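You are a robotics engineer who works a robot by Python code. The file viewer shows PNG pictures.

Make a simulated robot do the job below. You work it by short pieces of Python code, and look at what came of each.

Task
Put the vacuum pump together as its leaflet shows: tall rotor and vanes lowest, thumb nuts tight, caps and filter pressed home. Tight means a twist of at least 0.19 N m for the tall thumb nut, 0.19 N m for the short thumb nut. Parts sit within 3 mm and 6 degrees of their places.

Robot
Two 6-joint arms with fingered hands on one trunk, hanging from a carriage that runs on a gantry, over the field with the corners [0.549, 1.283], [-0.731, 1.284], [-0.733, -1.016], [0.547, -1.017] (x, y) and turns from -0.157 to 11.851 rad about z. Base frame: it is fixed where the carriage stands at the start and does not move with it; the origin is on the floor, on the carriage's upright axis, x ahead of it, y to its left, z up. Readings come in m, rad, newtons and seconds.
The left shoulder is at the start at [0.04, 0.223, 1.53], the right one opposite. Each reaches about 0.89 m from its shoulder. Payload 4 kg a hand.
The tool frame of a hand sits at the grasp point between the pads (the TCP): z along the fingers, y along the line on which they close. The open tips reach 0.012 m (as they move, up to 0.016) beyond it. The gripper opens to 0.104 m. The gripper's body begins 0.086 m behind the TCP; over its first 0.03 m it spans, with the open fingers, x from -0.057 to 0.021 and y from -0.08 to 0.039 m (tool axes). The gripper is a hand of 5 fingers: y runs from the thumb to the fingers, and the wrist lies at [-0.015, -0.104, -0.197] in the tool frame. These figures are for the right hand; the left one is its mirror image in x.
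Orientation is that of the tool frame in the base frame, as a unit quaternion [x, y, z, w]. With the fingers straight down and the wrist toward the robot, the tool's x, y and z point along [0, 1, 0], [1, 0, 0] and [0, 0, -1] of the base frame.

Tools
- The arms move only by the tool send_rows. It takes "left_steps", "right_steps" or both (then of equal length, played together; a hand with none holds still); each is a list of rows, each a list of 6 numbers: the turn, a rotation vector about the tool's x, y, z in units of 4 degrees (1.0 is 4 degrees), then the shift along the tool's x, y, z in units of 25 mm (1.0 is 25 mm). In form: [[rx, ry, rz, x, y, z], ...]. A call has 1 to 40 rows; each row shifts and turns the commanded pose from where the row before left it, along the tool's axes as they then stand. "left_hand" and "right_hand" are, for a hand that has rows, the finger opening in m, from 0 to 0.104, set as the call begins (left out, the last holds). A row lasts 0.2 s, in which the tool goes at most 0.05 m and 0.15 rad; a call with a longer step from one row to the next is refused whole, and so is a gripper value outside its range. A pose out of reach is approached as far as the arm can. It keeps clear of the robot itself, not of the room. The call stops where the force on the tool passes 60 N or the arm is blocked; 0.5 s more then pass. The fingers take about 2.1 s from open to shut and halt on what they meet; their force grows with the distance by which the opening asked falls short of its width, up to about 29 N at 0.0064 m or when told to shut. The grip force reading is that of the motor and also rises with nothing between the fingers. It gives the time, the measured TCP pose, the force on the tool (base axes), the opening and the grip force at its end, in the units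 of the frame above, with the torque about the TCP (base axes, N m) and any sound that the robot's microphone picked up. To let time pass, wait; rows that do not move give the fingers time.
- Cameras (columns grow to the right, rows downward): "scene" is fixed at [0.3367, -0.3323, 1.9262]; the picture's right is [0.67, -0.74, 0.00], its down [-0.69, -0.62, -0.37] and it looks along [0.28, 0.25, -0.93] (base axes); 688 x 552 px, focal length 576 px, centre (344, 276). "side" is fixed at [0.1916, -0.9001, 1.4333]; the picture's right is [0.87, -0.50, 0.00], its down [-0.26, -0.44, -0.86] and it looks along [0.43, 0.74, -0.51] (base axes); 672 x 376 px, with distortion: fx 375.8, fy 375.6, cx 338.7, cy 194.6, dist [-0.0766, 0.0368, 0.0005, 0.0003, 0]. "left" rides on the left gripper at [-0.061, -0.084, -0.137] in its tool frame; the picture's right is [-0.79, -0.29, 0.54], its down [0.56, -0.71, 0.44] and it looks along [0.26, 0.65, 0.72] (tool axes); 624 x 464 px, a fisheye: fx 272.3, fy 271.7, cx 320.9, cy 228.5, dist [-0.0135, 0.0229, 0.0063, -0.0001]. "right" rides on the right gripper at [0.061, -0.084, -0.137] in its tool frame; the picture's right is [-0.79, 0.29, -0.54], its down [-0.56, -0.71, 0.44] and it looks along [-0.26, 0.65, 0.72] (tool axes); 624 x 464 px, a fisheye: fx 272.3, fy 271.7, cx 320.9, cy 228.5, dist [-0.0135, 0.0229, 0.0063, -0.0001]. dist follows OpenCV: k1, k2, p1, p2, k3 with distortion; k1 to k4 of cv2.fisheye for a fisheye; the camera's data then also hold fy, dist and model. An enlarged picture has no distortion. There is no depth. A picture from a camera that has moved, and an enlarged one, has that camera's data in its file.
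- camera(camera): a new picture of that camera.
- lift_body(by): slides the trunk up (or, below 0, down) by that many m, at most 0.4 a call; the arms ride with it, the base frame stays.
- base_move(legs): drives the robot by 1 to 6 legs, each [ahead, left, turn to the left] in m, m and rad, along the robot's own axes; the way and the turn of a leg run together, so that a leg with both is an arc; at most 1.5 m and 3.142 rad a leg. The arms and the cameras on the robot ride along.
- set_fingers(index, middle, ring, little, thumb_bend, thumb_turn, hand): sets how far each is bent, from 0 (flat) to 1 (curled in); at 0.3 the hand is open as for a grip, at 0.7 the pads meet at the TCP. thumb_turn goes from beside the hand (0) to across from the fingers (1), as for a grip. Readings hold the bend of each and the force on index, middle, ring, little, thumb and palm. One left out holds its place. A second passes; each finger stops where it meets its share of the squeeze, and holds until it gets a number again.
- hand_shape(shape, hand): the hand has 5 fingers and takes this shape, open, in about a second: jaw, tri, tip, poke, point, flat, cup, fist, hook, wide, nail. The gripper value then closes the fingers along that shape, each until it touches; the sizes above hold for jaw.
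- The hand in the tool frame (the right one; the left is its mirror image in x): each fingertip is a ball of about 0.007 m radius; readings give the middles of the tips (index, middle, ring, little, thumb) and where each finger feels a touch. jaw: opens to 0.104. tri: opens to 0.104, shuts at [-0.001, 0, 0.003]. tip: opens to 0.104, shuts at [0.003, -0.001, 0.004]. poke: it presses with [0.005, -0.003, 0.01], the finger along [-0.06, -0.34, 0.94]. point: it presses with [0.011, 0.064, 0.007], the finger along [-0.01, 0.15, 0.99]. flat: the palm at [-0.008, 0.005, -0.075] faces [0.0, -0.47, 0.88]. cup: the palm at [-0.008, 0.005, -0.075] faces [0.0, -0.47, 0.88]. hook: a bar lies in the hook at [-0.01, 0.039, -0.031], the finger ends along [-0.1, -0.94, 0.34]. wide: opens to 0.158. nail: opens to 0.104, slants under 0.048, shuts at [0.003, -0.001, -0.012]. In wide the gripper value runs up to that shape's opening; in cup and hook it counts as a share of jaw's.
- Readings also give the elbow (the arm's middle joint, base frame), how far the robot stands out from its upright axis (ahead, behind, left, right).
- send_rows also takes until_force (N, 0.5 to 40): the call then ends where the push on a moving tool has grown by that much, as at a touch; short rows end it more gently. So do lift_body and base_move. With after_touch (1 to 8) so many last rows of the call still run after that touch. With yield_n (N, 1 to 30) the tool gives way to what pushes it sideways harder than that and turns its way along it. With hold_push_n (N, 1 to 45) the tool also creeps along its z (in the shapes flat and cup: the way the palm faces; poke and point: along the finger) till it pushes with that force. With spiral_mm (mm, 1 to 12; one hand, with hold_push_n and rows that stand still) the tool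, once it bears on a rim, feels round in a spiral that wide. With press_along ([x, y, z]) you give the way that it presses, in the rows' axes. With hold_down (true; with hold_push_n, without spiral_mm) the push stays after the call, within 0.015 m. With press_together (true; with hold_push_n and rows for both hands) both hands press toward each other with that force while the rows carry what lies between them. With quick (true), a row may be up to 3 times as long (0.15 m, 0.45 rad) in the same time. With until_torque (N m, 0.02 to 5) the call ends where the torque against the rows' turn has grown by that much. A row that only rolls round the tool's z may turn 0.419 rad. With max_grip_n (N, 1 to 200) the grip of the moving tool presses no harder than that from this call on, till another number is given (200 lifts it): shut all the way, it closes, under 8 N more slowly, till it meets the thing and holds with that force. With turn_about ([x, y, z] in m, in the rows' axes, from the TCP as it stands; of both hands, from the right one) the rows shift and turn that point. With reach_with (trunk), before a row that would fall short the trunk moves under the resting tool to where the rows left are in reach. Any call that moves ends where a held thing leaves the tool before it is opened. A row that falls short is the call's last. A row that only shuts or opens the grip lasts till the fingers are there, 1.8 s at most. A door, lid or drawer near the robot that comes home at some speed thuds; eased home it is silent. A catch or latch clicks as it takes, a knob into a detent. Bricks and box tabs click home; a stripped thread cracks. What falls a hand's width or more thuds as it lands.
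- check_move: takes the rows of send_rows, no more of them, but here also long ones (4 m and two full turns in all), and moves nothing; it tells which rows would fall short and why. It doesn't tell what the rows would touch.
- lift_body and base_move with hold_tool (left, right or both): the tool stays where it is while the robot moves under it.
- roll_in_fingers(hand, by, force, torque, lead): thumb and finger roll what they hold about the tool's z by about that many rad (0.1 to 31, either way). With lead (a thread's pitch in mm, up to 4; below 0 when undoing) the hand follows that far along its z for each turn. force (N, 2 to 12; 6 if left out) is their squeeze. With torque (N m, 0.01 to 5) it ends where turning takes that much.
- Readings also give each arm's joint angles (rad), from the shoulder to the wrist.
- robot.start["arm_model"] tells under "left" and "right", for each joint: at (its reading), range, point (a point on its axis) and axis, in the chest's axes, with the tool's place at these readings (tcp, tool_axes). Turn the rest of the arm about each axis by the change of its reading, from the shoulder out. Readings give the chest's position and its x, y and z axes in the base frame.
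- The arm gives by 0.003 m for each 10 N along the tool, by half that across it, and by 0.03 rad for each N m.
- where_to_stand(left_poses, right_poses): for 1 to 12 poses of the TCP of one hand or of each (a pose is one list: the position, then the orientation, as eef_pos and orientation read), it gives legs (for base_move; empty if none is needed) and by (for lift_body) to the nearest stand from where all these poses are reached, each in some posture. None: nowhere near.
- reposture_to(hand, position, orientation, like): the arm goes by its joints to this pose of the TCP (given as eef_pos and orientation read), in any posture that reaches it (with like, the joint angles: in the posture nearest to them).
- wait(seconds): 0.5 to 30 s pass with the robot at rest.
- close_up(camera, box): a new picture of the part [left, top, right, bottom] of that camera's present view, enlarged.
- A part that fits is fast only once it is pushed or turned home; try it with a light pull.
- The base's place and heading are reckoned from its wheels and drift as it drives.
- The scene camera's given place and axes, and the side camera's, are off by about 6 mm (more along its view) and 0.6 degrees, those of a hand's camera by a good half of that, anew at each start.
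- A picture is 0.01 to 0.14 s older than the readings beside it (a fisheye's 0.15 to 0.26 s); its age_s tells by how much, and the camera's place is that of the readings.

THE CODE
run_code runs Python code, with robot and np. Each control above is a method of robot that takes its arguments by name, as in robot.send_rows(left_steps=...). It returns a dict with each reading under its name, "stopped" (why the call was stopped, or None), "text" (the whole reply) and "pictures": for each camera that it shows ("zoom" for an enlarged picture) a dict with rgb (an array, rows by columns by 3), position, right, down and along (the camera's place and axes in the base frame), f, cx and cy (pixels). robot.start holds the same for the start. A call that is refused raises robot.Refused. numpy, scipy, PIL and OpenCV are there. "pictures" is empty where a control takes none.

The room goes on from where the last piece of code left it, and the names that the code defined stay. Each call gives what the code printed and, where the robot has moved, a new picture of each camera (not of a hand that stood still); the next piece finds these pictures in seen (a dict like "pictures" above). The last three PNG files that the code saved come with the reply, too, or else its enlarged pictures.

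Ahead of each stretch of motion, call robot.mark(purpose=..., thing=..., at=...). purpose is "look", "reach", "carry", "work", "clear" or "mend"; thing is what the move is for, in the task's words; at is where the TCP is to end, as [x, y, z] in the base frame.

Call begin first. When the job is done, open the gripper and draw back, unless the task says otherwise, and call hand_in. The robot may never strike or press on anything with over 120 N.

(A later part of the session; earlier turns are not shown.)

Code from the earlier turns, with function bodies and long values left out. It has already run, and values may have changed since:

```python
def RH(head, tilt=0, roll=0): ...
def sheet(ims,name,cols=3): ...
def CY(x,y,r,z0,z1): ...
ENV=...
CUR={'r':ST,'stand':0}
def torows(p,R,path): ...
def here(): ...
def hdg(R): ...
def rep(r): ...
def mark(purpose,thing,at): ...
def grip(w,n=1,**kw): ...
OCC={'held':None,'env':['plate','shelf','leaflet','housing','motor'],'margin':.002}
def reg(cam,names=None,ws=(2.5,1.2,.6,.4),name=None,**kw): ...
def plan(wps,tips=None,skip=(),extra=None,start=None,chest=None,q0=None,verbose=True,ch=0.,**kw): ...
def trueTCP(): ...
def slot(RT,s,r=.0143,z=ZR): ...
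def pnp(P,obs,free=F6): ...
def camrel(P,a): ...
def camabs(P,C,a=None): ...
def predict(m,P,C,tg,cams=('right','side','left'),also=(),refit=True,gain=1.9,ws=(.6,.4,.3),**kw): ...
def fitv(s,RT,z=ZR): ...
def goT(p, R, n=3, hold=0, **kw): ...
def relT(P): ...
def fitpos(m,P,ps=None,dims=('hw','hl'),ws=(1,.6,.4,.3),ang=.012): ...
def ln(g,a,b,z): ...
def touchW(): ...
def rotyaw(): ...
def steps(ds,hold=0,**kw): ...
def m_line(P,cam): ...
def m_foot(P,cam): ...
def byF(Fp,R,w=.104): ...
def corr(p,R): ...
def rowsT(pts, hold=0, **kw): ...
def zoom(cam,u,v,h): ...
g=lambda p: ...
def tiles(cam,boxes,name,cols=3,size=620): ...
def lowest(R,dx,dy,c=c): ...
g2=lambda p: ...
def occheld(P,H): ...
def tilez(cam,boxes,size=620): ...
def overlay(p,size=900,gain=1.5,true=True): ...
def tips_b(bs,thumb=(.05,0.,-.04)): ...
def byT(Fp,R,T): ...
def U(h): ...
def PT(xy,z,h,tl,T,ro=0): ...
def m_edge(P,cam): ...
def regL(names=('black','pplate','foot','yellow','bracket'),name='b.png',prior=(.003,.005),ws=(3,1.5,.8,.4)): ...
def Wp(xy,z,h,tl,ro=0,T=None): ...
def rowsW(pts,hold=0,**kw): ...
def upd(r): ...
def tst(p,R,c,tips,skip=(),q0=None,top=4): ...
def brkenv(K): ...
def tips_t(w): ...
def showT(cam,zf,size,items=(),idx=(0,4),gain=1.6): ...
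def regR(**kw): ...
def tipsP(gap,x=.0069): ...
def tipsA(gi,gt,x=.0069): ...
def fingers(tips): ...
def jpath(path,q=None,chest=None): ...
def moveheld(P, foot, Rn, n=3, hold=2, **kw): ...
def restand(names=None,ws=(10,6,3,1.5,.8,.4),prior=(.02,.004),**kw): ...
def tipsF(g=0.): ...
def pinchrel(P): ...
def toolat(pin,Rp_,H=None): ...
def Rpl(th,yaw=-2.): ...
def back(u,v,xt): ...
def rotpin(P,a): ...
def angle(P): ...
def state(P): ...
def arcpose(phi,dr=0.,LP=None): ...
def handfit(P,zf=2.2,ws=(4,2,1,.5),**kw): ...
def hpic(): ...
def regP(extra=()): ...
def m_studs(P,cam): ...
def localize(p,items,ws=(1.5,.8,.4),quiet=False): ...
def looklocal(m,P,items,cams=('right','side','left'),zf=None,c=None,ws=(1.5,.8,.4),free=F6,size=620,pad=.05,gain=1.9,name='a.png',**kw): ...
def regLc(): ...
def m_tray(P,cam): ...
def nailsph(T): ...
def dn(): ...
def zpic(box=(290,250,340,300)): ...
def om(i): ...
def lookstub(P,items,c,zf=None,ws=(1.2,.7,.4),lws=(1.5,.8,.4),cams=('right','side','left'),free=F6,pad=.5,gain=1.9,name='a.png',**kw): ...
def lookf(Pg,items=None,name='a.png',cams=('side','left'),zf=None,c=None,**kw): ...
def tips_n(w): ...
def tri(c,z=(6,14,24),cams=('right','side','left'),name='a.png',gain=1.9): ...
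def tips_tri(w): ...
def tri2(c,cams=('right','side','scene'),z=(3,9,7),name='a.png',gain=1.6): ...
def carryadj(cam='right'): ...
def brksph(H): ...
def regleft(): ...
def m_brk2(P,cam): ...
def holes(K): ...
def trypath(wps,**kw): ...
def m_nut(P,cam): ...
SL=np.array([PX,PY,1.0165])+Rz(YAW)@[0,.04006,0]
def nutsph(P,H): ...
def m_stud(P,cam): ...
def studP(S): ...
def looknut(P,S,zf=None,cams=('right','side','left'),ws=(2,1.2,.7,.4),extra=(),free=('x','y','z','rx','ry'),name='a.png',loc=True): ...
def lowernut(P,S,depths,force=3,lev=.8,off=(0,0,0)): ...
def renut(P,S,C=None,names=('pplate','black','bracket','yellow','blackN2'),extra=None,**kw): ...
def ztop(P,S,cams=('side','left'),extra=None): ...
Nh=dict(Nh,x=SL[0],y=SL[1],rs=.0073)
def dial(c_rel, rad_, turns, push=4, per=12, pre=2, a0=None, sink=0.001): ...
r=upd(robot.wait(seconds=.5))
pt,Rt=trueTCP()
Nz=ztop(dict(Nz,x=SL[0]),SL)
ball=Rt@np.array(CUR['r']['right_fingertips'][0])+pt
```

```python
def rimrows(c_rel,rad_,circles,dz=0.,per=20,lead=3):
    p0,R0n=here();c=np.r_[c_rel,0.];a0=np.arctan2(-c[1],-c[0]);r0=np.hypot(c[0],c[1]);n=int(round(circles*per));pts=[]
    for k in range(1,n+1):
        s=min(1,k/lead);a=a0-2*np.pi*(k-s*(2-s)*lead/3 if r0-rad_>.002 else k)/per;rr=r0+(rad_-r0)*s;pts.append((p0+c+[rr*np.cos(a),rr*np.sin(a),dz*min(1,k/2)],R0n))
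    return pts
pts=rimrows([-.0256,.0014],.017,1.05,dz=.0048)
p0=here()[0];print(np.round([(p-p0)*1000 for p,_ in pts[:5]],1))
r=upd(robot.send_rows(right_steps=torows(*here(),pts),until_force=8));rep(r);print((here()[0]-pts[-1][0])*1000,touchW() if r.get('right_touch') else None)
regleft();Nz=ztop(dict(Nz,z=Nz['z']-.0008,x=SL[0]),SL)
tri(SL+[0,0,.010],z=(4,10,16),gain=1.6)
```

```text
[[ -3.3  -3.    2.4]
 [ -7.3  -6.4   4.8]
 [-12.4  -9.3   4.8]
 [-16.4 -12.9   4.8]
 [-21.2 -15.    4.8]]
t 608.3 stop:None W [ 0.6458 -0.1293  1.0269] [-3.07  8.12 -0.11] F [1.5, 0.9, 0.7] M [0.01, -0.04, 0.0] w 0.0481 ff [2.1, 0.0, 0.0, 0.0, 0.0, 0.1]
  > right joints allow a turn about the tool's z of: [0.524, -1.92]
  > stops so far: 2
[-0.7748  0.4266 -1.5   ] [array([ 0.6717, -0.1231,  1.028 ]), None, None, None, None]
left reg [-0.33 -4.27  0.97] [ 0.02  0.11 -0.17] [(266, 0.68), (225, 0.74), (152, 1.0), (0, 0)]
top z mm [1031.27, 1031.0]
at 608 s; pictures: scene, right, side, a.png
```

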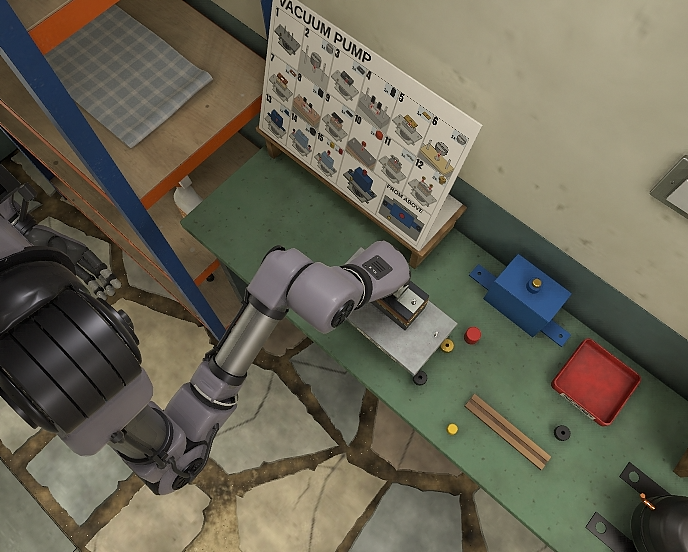

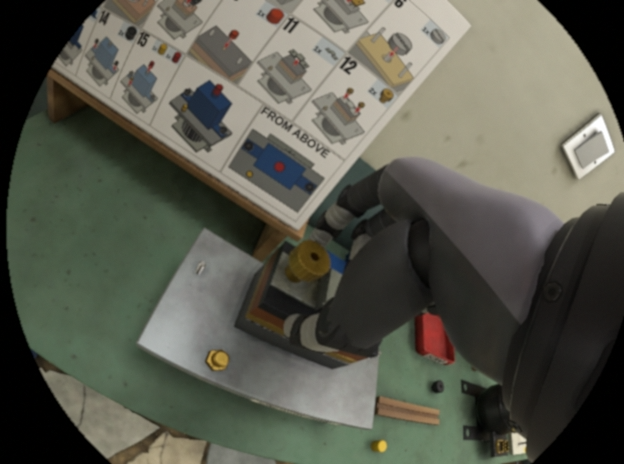

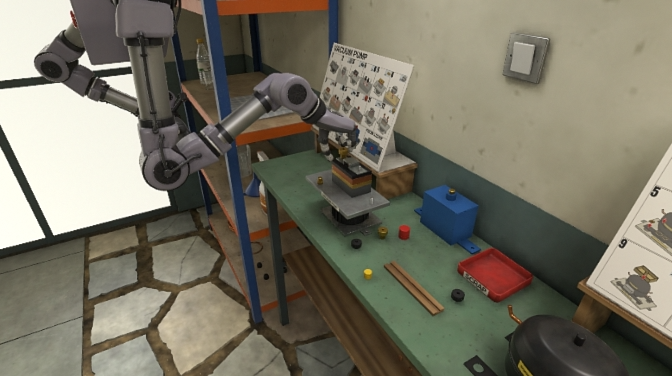

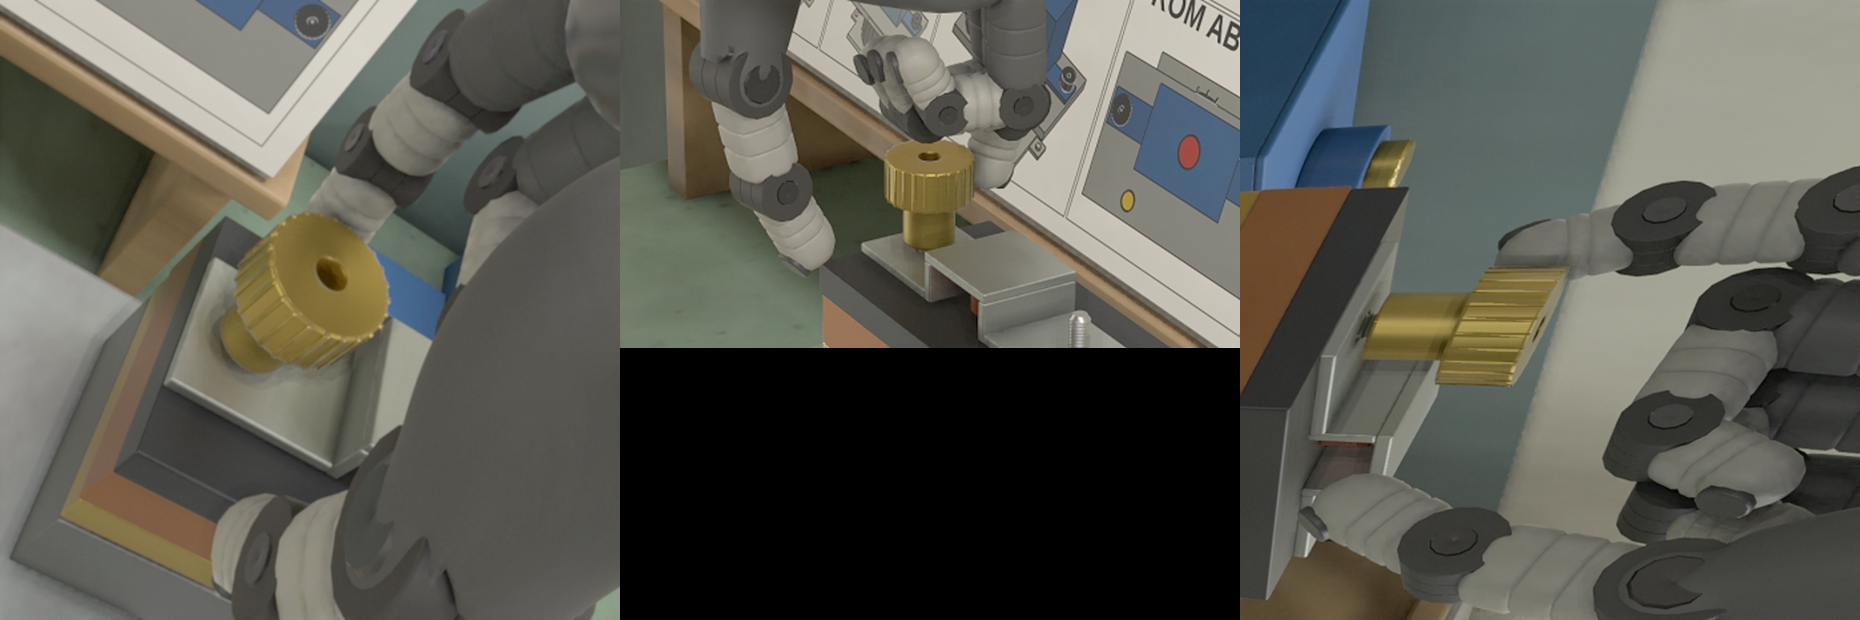

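```python
RC=dict(c=np.array([0.,0]))
def rimmore(r0,r1,a0,circles,per=20,force=10,dz=0.):
    # rows relative to the commanded pose: from radius r0 at angle a0 on to radius r1, clockwise
    p0,R0n=here();c=p0-[r0*np.cos(a0),r0*np.sin(a0),0];n=int(round(circles*per));pts=[]
    for k in range(1,n+1):
        a=a0-2*np.pi*k/per;rr=r0+(r1-r0)*min(1,k/2);pts.append((c+[rr*np.cos(a),rr*np.sin(a),dz*k/n],R0n))
    r=upd(robot.send_rows(right_steps=torows(p0,R0n,pts),until_force=force));rep(r);print((here()[0]-pts[-1][0])*1000,touchW() if r.get('right_touch') else None);return r
a0=np.arctan2(-.0014,.0256)
r=rimmore(.017,.014,a0,1.0)
regleft();Nz=ztop(dict(Nz,z=Nz['z']-.0008,x=SL[0]),SL)
tri(SL+[0,0,.010],z=(4,10,16),gain=1.6)
```

```text
t 611.8 stop:stopped in row 15 (right hand): the force on the tool changed by as much as was asked; the commanded pose now lies on the row's line, as far along as the tool got W [ 0.6163 -0.112   1.0255] [-2.77  7.86  0.27] F [-4.0, 5.2, -1.0] M [-0.04, 0.04, 0.24] w 0.0499 ff [6.8, 0.0, 0.1, 0.1, 0.0, 0.1]
  > right joints allow a turn about the tool's z of: [0.175, -1.92]
  > stops so far: 2
  > stopped in row 15 (right hand): the force on the tool changed by as much as was asked; the commanded pose now lies on the row's line, as far along as the tool got
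[-26.5077  17.1307  -1.4   ] [array([ 0.655 , -0.1093,  1.0295]), None, None, None, None]
left reg [-0.31 -3.96 -0.05] [ 0.03  0.04 -0.16] [(236, 0.64), (224, 0.75), (154, 0.99), (0, 0)]
top z mm [1030.67, 1030.31]
at 612 s; pictures: scene, right, side, a.png
```

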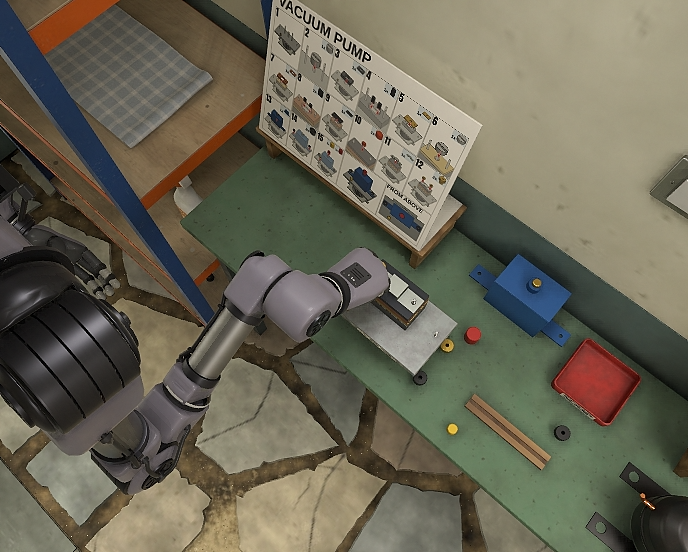

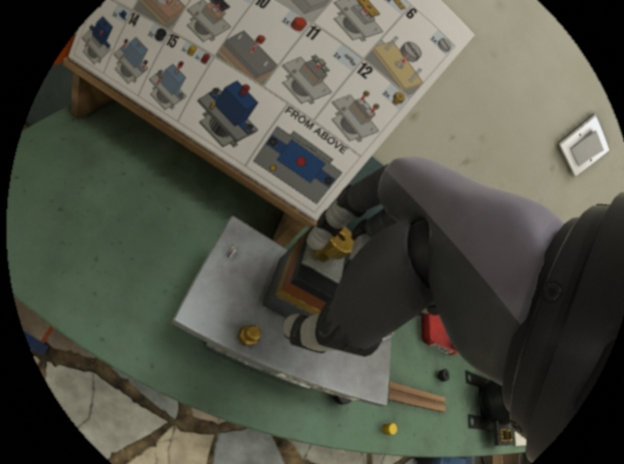

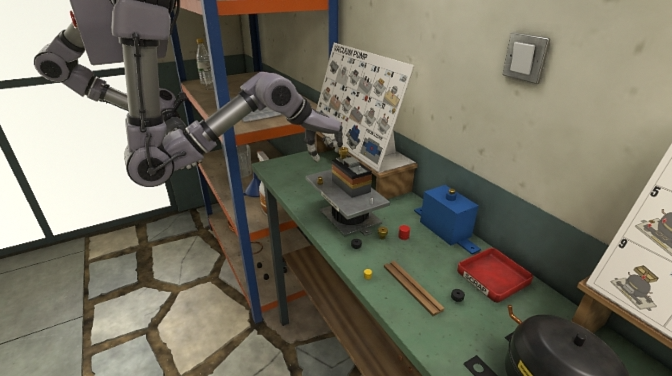

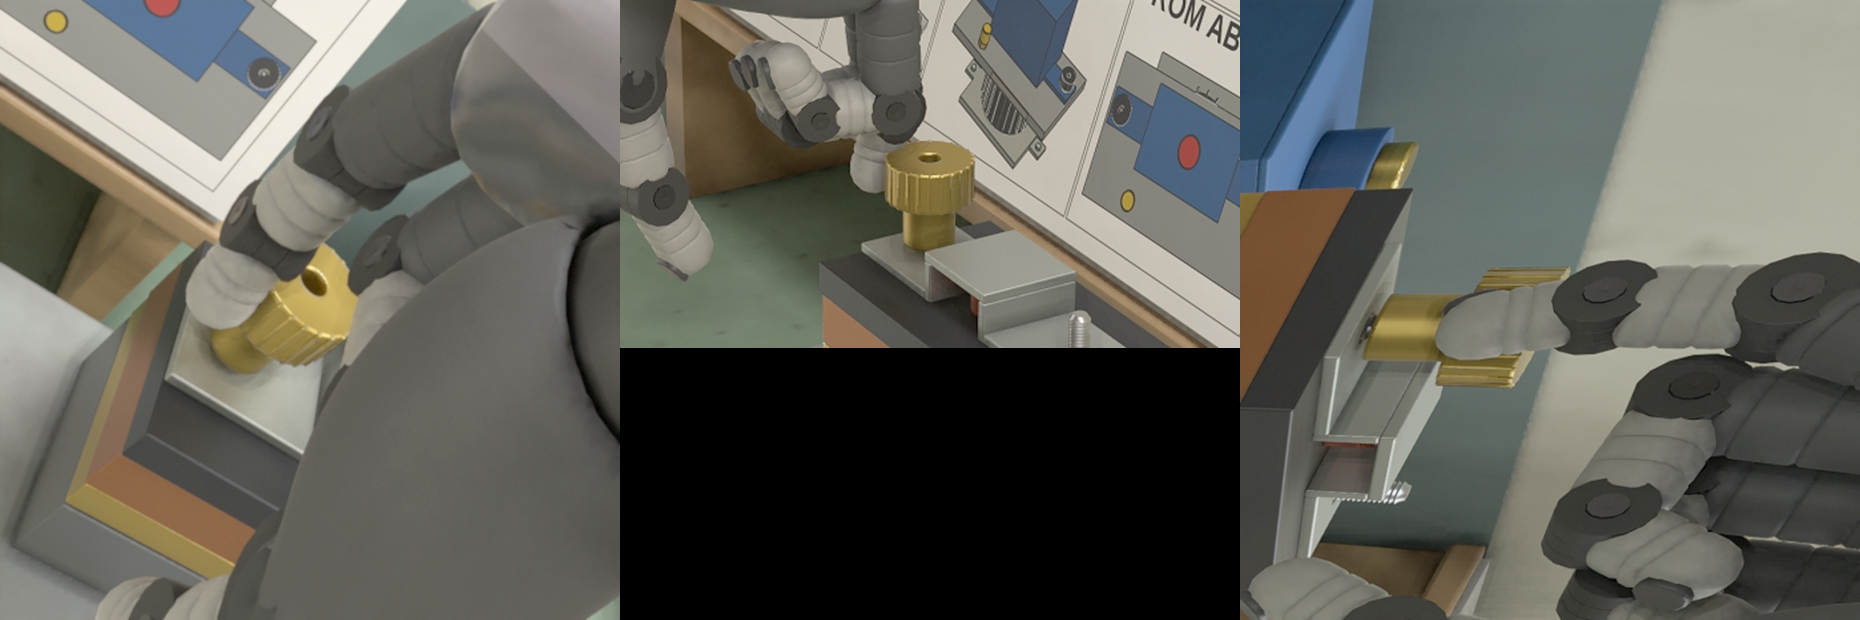

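```python
print(CUR['r']['right_fingertips'][0])
def cmdest(k=1600.):
    F=np.array(CUR['r']['right_wrist_force']);return here()[0]-F/np.array([k,k,3300.])*(np.linalg.norm(F)>2)
def oval(c,a,b,circles,z,per=20,force=12,p0=None,lead=2):
    R0n=here()[1];p0=cmdest() if p0 is None else p0;d=(p0[:2]-c)/[a,b];a0=np.arctan2(d[1],d[0]);s0=np.hypot(*d);n=int(round(circles*per));pts=[]
    for k in range(1,n+1):
        t=a0-2*np.pi*k/per;s=s0+(1-s0)*min(1,k/lead);pts.append((np.r_[c+[s*a*np.cos(t),s*b*np.sin(t)],p0[2]+(z-p0[2])*min(1,k/4)],R0n))
    r=upd(robot.send_rows(right_steps=torows(p0,R0n,pts),until_force=force));rep(r);print('vs last row',(here()[0]-pts[-1][0])*1000,'rel centre',(here()[0][:2]-c)*1000,touchW() if r.get('right_touch') else None);return r
OC=np.array([.6296-.003,-.1288])
r=oval(OC,.017,.0158,1.35,1.0268)
regleft();Nz=ztop(dict(Nz,z=Nz['z']-.001,x=SL[0]),SL)
tri(SL+[0,0,.010],z=(4,10,16),gain=1.6)
```

```text
[0.0094, 0.0331, 0.0033]
t 617.8 stop:None W [ 0.6418 -0.1309  1.0276] [-3.08  8.03 -0.03] F [3.2, 1.2, 1.0] M [0.0, 0.0, 0.01] w 0.0502 ff [3.2, 0.0, 0.1, 0.0, 0.0, 0.0]
  > right joints allow a turn about the tool's z of: [0.524, -1.92]
  > stops so far: 2
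vs last row [-1.638   0.0683  0.8   ] rel centre [15.2025 -2.0914] [array([ 0.6706, -0.1249,  1.0274]), None, None, None, None]
left reg [ 0.3  -3.85  0.83] [ 0.03  0.15 -0.16] [(269, 0.61), (224, 0.7), (153, 1.0), (0, 0)]
top z mm [1029.88, 1029.68]
at 618 s; pictures: scene, right, side, a.png
```

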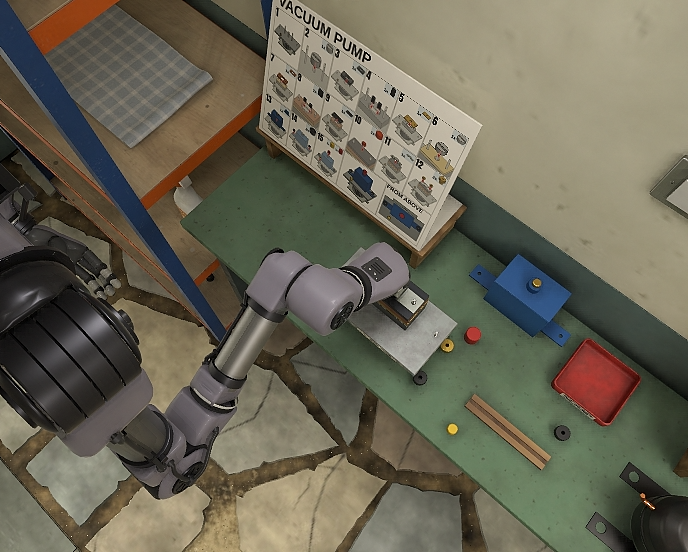

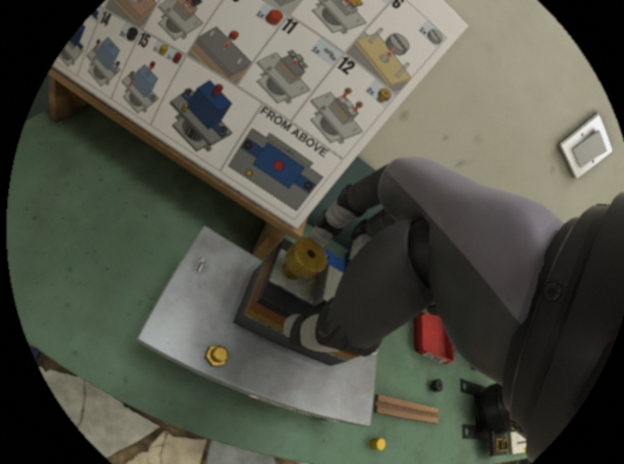

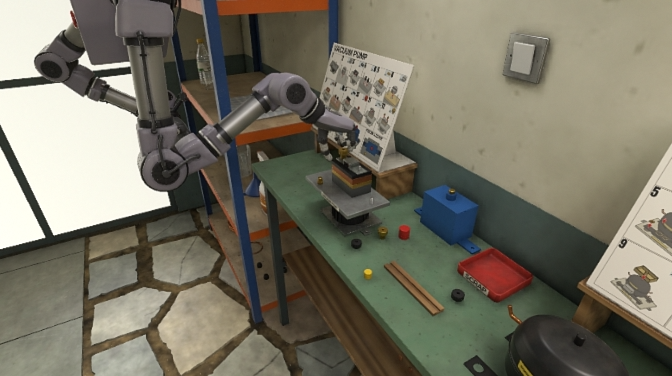

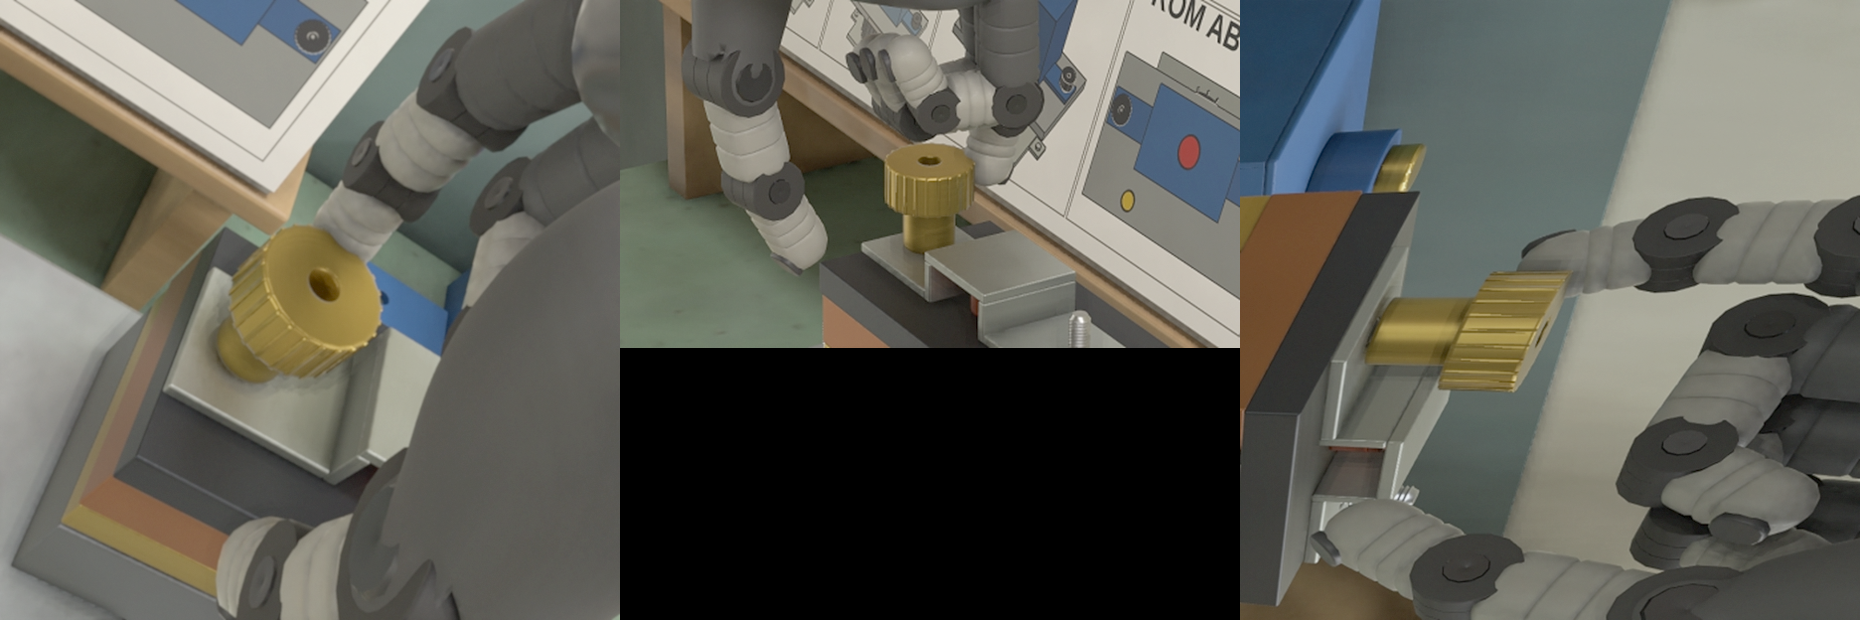

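```python
p0=np.r_[OC+np.array([15.2025+1.638,-2.0914-.068])/1000,1.0268]
r=oval(OC,.0152,.0143,2,1.0258,force=14,p0=p0)
regleft();Nz=ztop(dict(Nz,z=Nz['z']-.001,x=SL[0]),SL)
tri(SL+[0,0,.010],z=(4,10,16),gain=1.6)
```

```text
t 626.3 stop:None W [ 0.6413 -0.132   1.0286] [-3.08  8.03 -0.03] F [5.1, 0.2, -0.4] M [-0.02, 0.05, -0.06] w 0.0509 ff [4.0, 0.0, 0.0, 0.0, 0.0, 0.0]
  > right joints allow a turn about the tool's z of: [0.524, -1.92]
  > stops so far: 2
vs last row [-0.3581 -1.2603  2.8   ] rel centre [14.7027 -3.1915] [array([ 0.6699, -0.1252,  1.0282]), None, None, None, None]
left reg [-0.42 -4.14  1.29] [ 0.07  0.12 -0.1 ] [(262, 0.67), (225, 0.75), (153, 0.99), (0, 0)]
top z mm [1028.85, 1028.75]
at 626 s; pictures: scene, side, a.png
```

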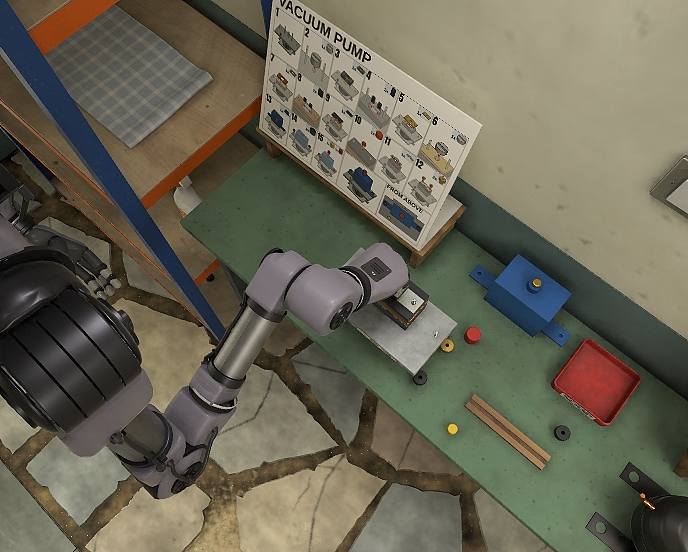

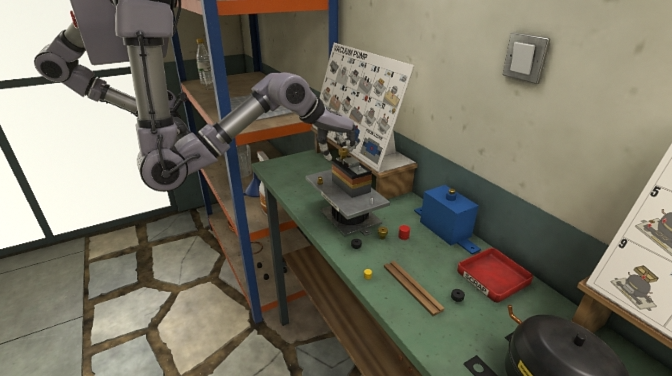

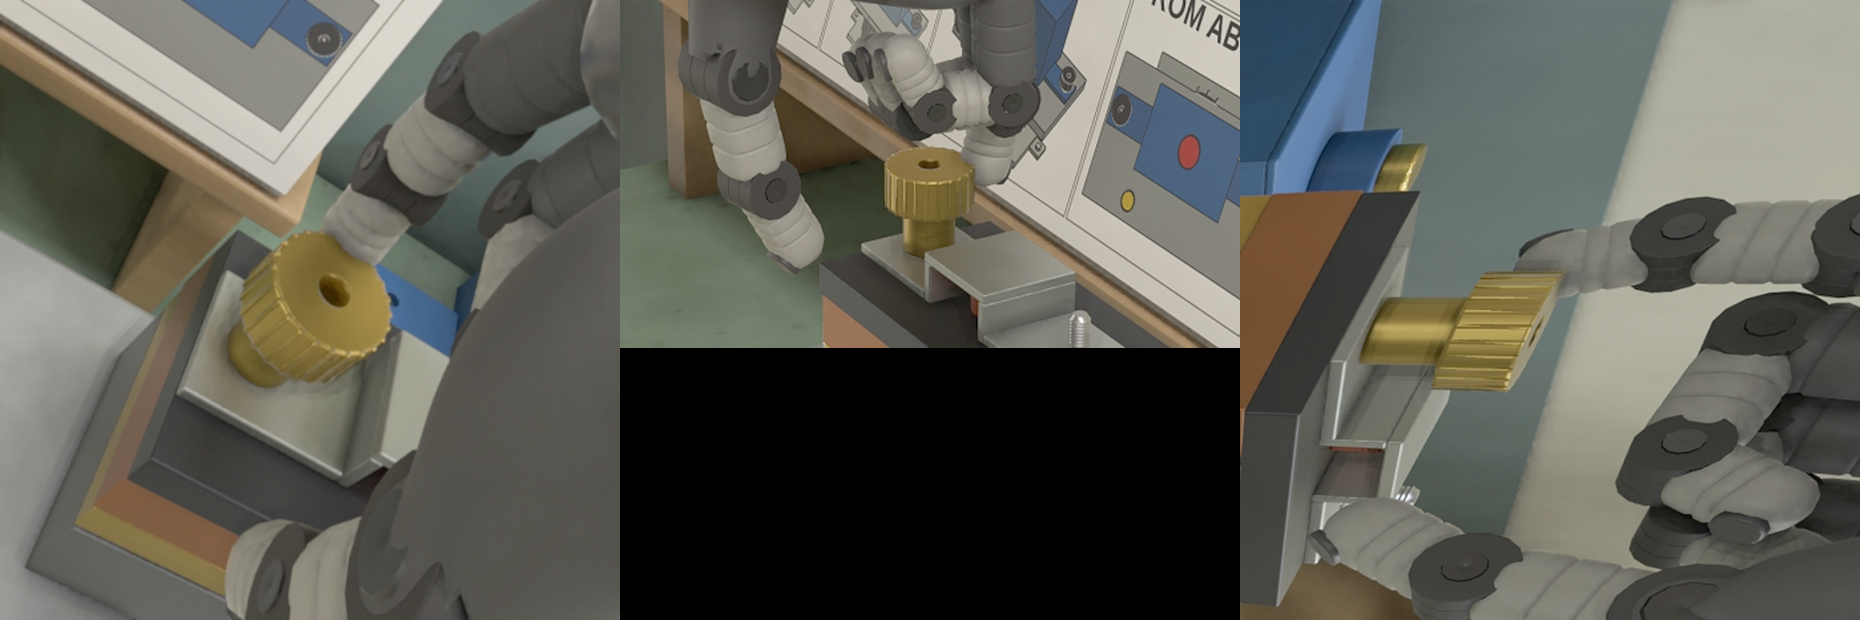

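```python
p0=np.r_[OC+np.array([14.7027+.3581,-3.1915+1.2603])/1000,1.0258]
r=oval(OC,.0152,.0143,1,1.0252,force=13,p0=p0)
regleft();Nz=ztop(dict(Nz,z=Nz['z']-.0002,x=SL[0]),SL)
tri(SL+[0,0,.006],z=(4,14,24),gain=1.6)
```

```text
t 630.2 stop:stopped in row 17 (right hand): the force on the tool changed by as much as was asked; the commanded pose now lies on the row's line, as far along as the tool got W [ 0.6235 -0.1099  1.0252] [-2.67  7.95  0.02] F [-9.5, 6.5, 0.4] M [-0.01, -0.04, 0.26] w 0.0457 ff [9.1, 0.0, 0.0, 0.1, 0.0, 0.0]
  > right joints allow a turn about the tool's z of: [0.175, -1.92]
  > stops so far: 2
  > stopped in row 17 (right hand): the force on the tool changed by as much as was asked; the commanded pose now lies on the row's line, as far along as the tool got
vs last row [-18.1622  20.8364  -0.    ] rel centre [-3.1014 18.9052] [array([ 0.66  , -0.1079,  1.0304]), None, None, None, None]
left reg [ 0.15 -2.78  0.02] [ 0.05  0.02 -0.31] [(240, 0.65), (223, 0.77), (152, 0.99), (0, 0)]
top z mm [1028.81, 1028.64]
at 630 s; pictures: scene, right, side, a.png
```

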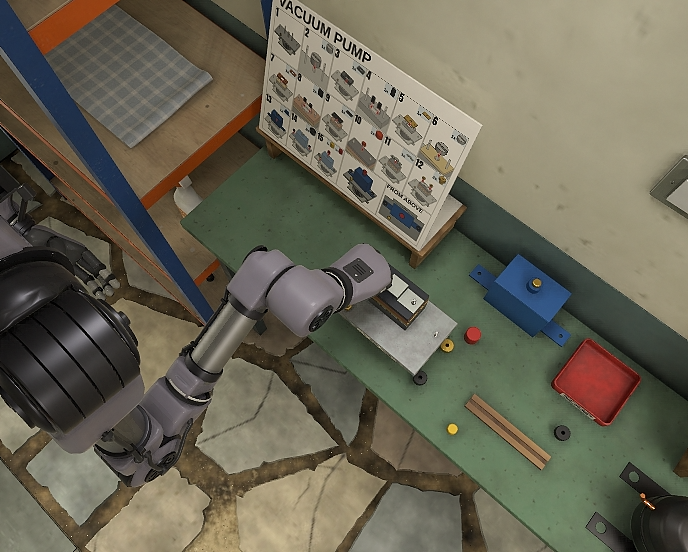

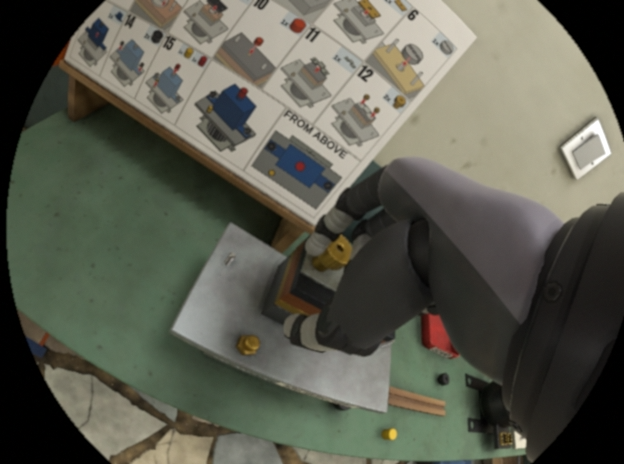

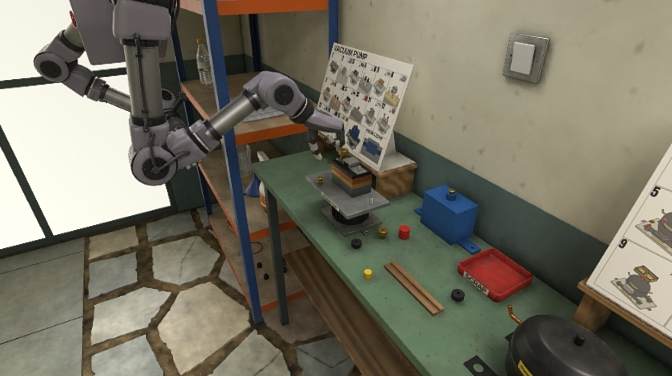

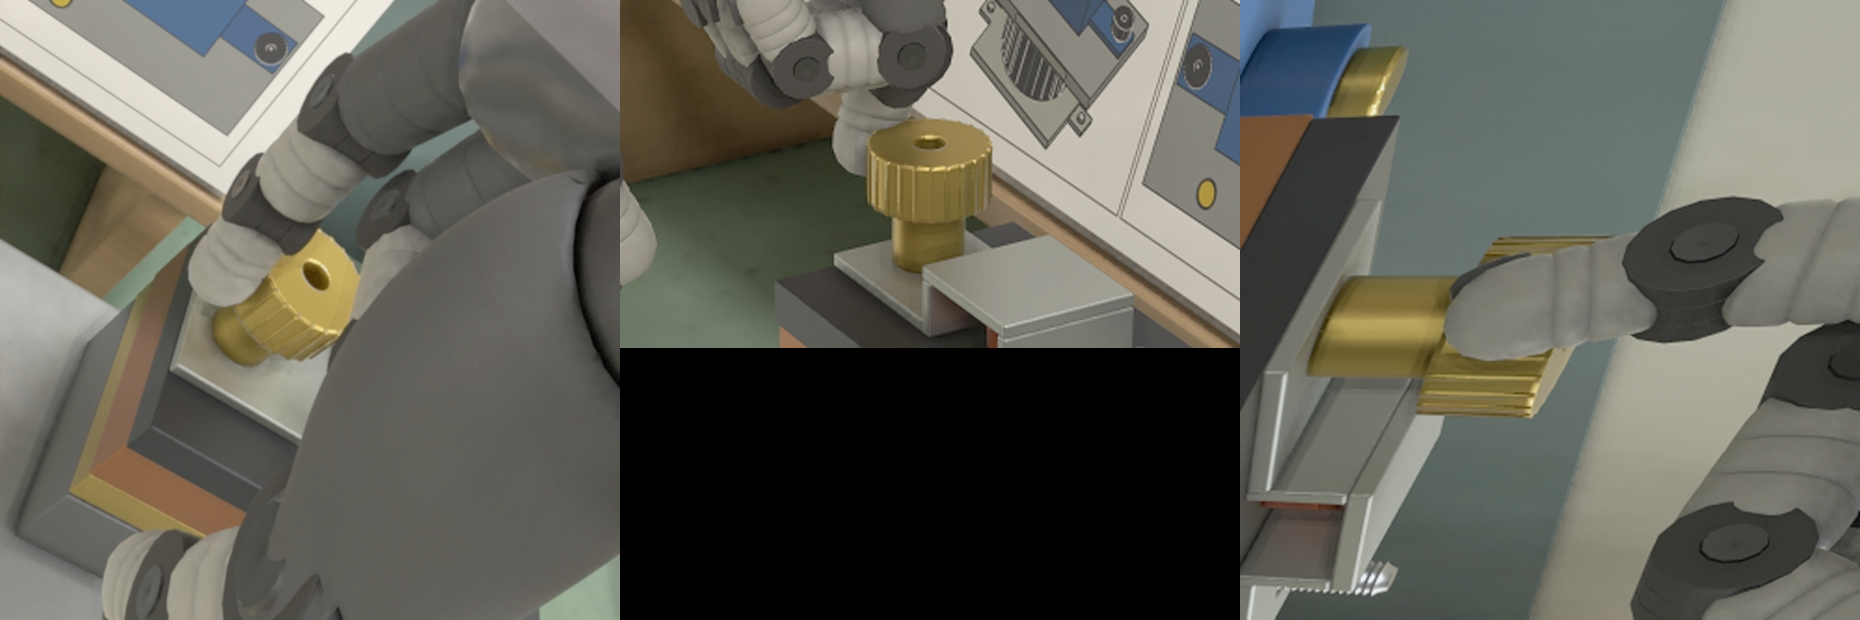

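```python
OCC['held']=None;reg('right',['pplate','black','yellow','blackN2']);pt,Rt=trueTCP();OFF=pt-here()[0];print(OFF*1000)
OFF=np.array([-.0011,-.0003,-.0003])
AXL=SL+[.0002,.0007,0];GM=np.array([.0042,-.0007,.0035])
ENV['nutL']=CY(AXL[0],AXL[1],.0127,1.0168,1.0288)
def pinchpose(ax,z,head): R=RH(head);return np.array([ax[0],ax[1],z])-R@GM-OFF,R
pc=cmdest();R0n=here()[1];p1,R1=pinchpose(AXL,1.0257,25)
wps=[(pc+[-.005,.010,0],R0n),(pc+[.006,.013,.002],RH(5,6,0)),(p1+[-.008,.007,0],RH(20,2,0)),(p1,R1)]
path=plan(wps,start=(pc,R0n),tips=tips_t(.047),v=.012,w=.1,blend=.008)
for p,R in path: print(np.round((np.array(CUR['r']['right_fingertips'])[[0,4]]@R.T+p+OFF-AXL)*1000,1).tolist())
```

```text
['pplate', 'yellow', 'blackN2']
right reg [-0.95 -0.04  1.27] [-0.04  0.08 -0.05] [(198, 0.66), (126, 0.93), (141, 0.79)]
[ 0.1475 -0.5946  1.3345]
8 rows ikerr 0.0000 margins [0.91 0.34 0.18 2.34 0.52 2.84] |j6|>1.30 qend [-0.05  0.35  2.21  0.53 -1.48 -0.17] 
   [(-1.8, 'nutL', 'i', 0.0), (10.1, 'bracket', 't', 0.92), (10.9, 'studL', 'i', 0.0), (19.7, 'stack', 'i', 0.0), (24.4, 'stub', 't', 0.92), (54.5, 'inlet', 't', 0.0)]
[[-0.7, 16.9, 7.1], [-62.0, 12.3, 1.6]]
[[-2.3, 23.8, 7.3], [-63.6, 18.8, 1.9]]
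[[3.1, 29.3, 7.7], [-57.5, 18.4, 3.8]]
[[9.4, 29.0, 8.1], [-49.9, 12.3, 5.7]]
[[15.1, 25.3, 8.1], [-42.5, 3.0, 7.4]]
[[20.4, 21.5, 8.2], [-34.7, -6.2, 8.9]]
[[25.3, 17.7, 7.5], [-27.8, -13.8, 9.9]]
[[26.9, 16.4, 7.2], [-25.4, -16.3, 10.2]]
at 630 s; pictures: 2445_zoom.png, 2446_zoom.png, 2447_zoom.png
```

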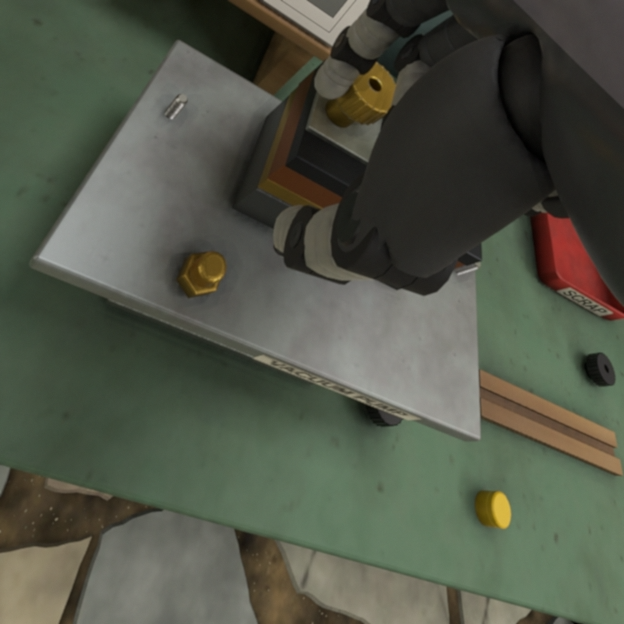

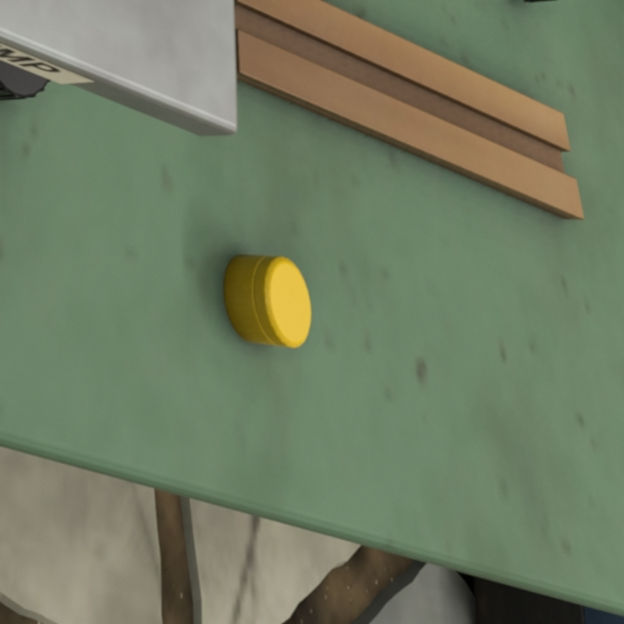

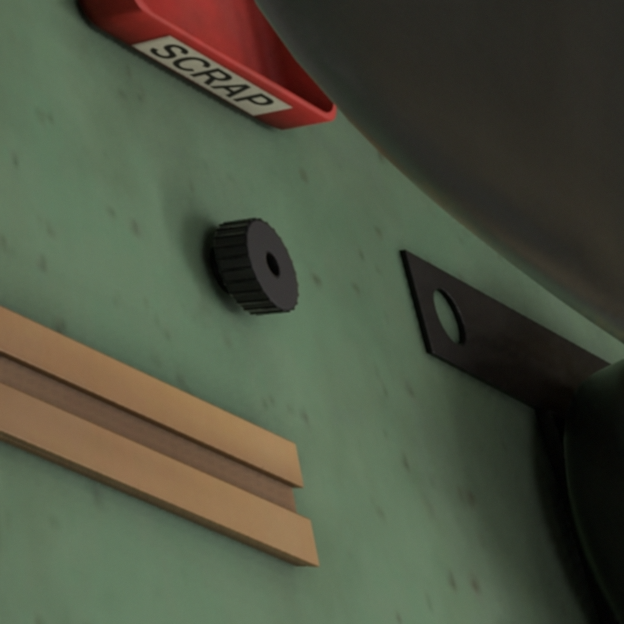

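```python
mark('work','tall thumb nut',p1)
r=upd(robot.send_rows(right_steps=torows(pc,R0n,path)+[[0.]*6]));rep(r);print((here()[0]-p1)*1000)
def pincherr(ax,z,names=('pplate','black','bracket','yellow','blackN2')):
    OCC['held']=None;reg('right',list(names),prior=(.006,.004));pt,Rt=trueTCP();e=(np.array([ax[0],ax[1],z])-(pt+Rt@GM))*1000;print('to go mm',np.round(e,2),'true-here',np.round((pt-here()[0])*1000,2),np.round(hdg(Rt),2));return e
e=pincherr(AXL,1.0257)
NL=dict(Nh,x=AXL[0],y=AXL[1],z=1.0287)
sheet([showT('right',4,620,[(m_nut,NL)]),showT('side',10,620,[(m_nut,NL)])],'a.png')
```

```text
t 632.2 stop:None W [ 0.6606 -0.1237  1.0301] [24.6   0.03  0.16] F [-0.7, 0.2, 0.3] M [0.03, 0.02, -0.01] w 0.0481 ff [0.0, 0.0, 0.0, 0.1, 0.0, 0.0]
  > right joints allow a turn about the tool's z of: [0.873, -1.222]
  > stops so far: 2
[-1.9652  1.7729  0.6   ]
['pplate', 'black', 'bracket']
right reg [-2.74 -0.38  0.01] [-0.14 -0.04 -0.04] [(169, 0.54), (239, 0.72), (275, 0.78)]
to go mm [ 2.97 -1.7  -0.89] true-here [-2.13 -0.39 -0.01] [24.56  0.02  0.01]
at 632 s; pictures: scene, right, side, a.png
```

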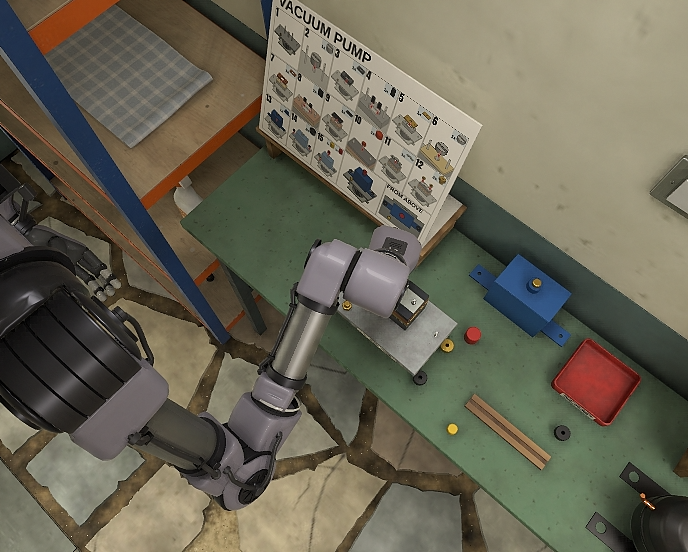

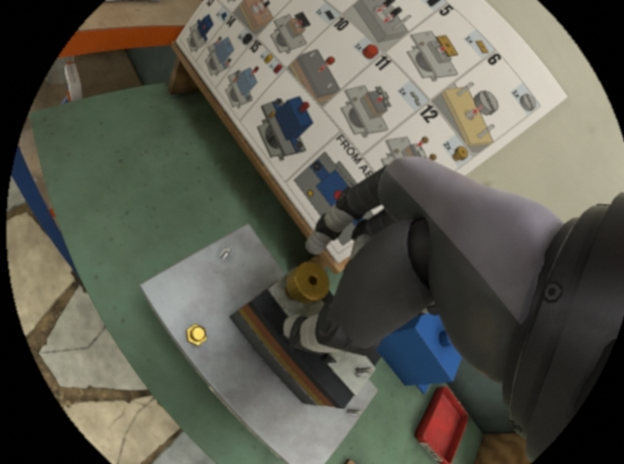

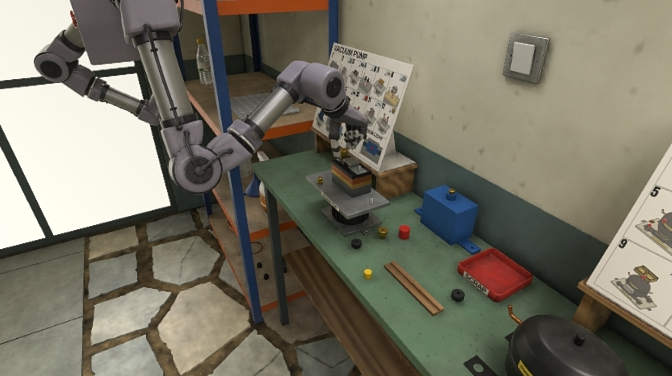

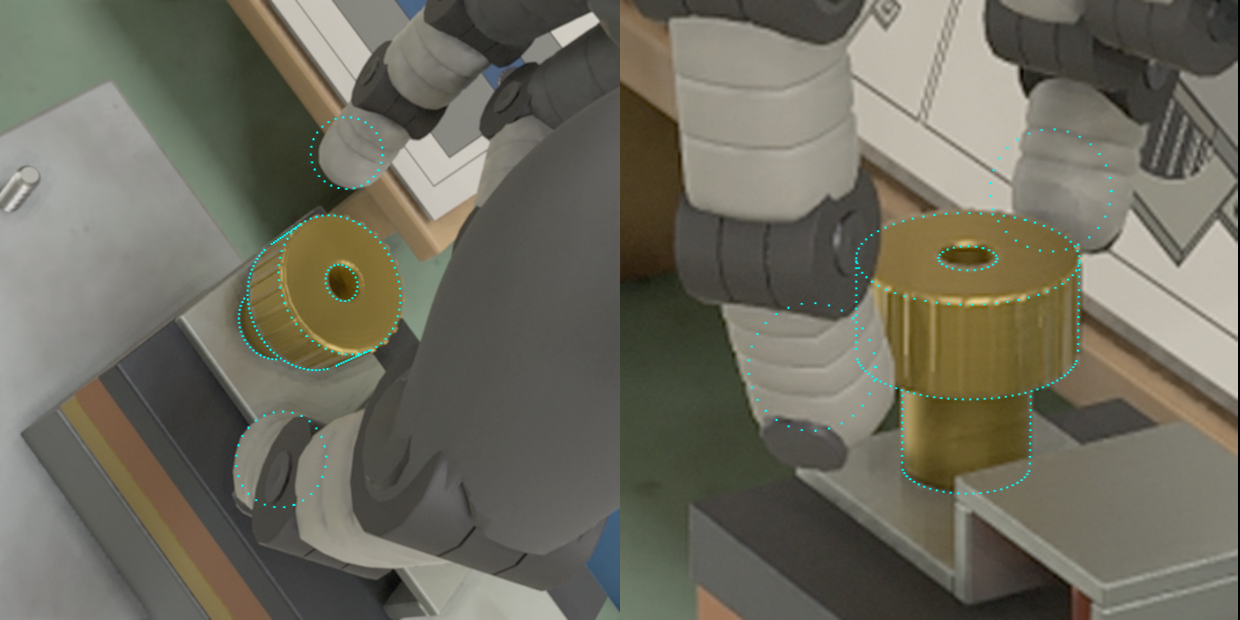

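```python
r=steps([[1.3,-.9,-.2],[2.5,-1.7,-.4]],right_hand=.034)
r=grip(0.,2,max_grip_n=20);print(touchW())
def twist(deg,n,torque,side='right',about=(.0042,-.0007,0),tail=2):
    rows=[[0,0,deg/n/4,0,0,0]]*n+[[0.]*6]*tail;h0=hdg(here()[1])[0]
    kw=dict(until_torque=torque) if torque else {}
    r=upd(robot.send_rows(right_steps=rows,turn_about=list(about),**kw));rep(r);print('turned',round(h0-hdg(here()[1])[0],2),touchW() if r.get('right_touch') else None);return r
r=twist(45,18,.27)
tri(AXL+[0,0,.006],z=(4,10,16),gain=1.6)
```

```text
t 633.1 stop:None W [ 0.6617 -0.1269  1.0287] [24.51  0.1   0.06] F [0.1, 0.0, -0.3] M [0.02, 0.0, -0.01] w 0.0338 ff [0.0, 0.0, 0.1, 0.0, 0.1, 0.0]
  > right joints allow a turn about the tool's z of: [1.047, -1.222]
  > stops so far: 2
  tip [ 0.6764 -0.1127  1.0256] None
t 634.6 stop:None W [ 0.6629 -0.1258  1.0304] [24.41  0.25  0.03] F [3.0, -1.7, -0.5] M [-0.03, -0.01, -0.02] w 0.0162 ff [17.3, 0.1, 0.0, 0.0, 16.7, 0.1]
  > right joints allow a turn about the tool's z of: [1.047, -1.222]
  > stops so far: 2
  tips [[0.0073, 0.0137, 0.004], [-0.01, -0.0038, -0.0542], [-0.0256, -0.007, -0.0631], [-0.0414, -0.0101, -0.067], [-0.0049, -0.0138, 0.0025]] grip 20.0 bend [0.65, 0.98, 0.99, 1.0, 0.64, 1.0]
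[array([ 0.6704, -0.1151,  1.0262]), None, None, None, array([ 0.6547, -0.1309,  1.029 ])]
t 640.7 stop:None W [ 0.6578 -0.1301  1.0293] [-20.19   0.18  -0.54] F [-0.4, -10.0, -0.1] M [-0.03, -0.01, 0.21] w 0.015 ff [19.7, 0.0, 0.0, 0.1, 24.1, 0.0]
  > right joints allow a turn about the tool's z of: [0.175, -2.094]
  > stops so far: 2
turned 44.6 [array([ 0.6692, -0.1273,  1.0249]), None, None, None, array([ 0.6481, -0.1244,  1.0277])]
at 641 s; pictures: scene, right, side, a.png
```

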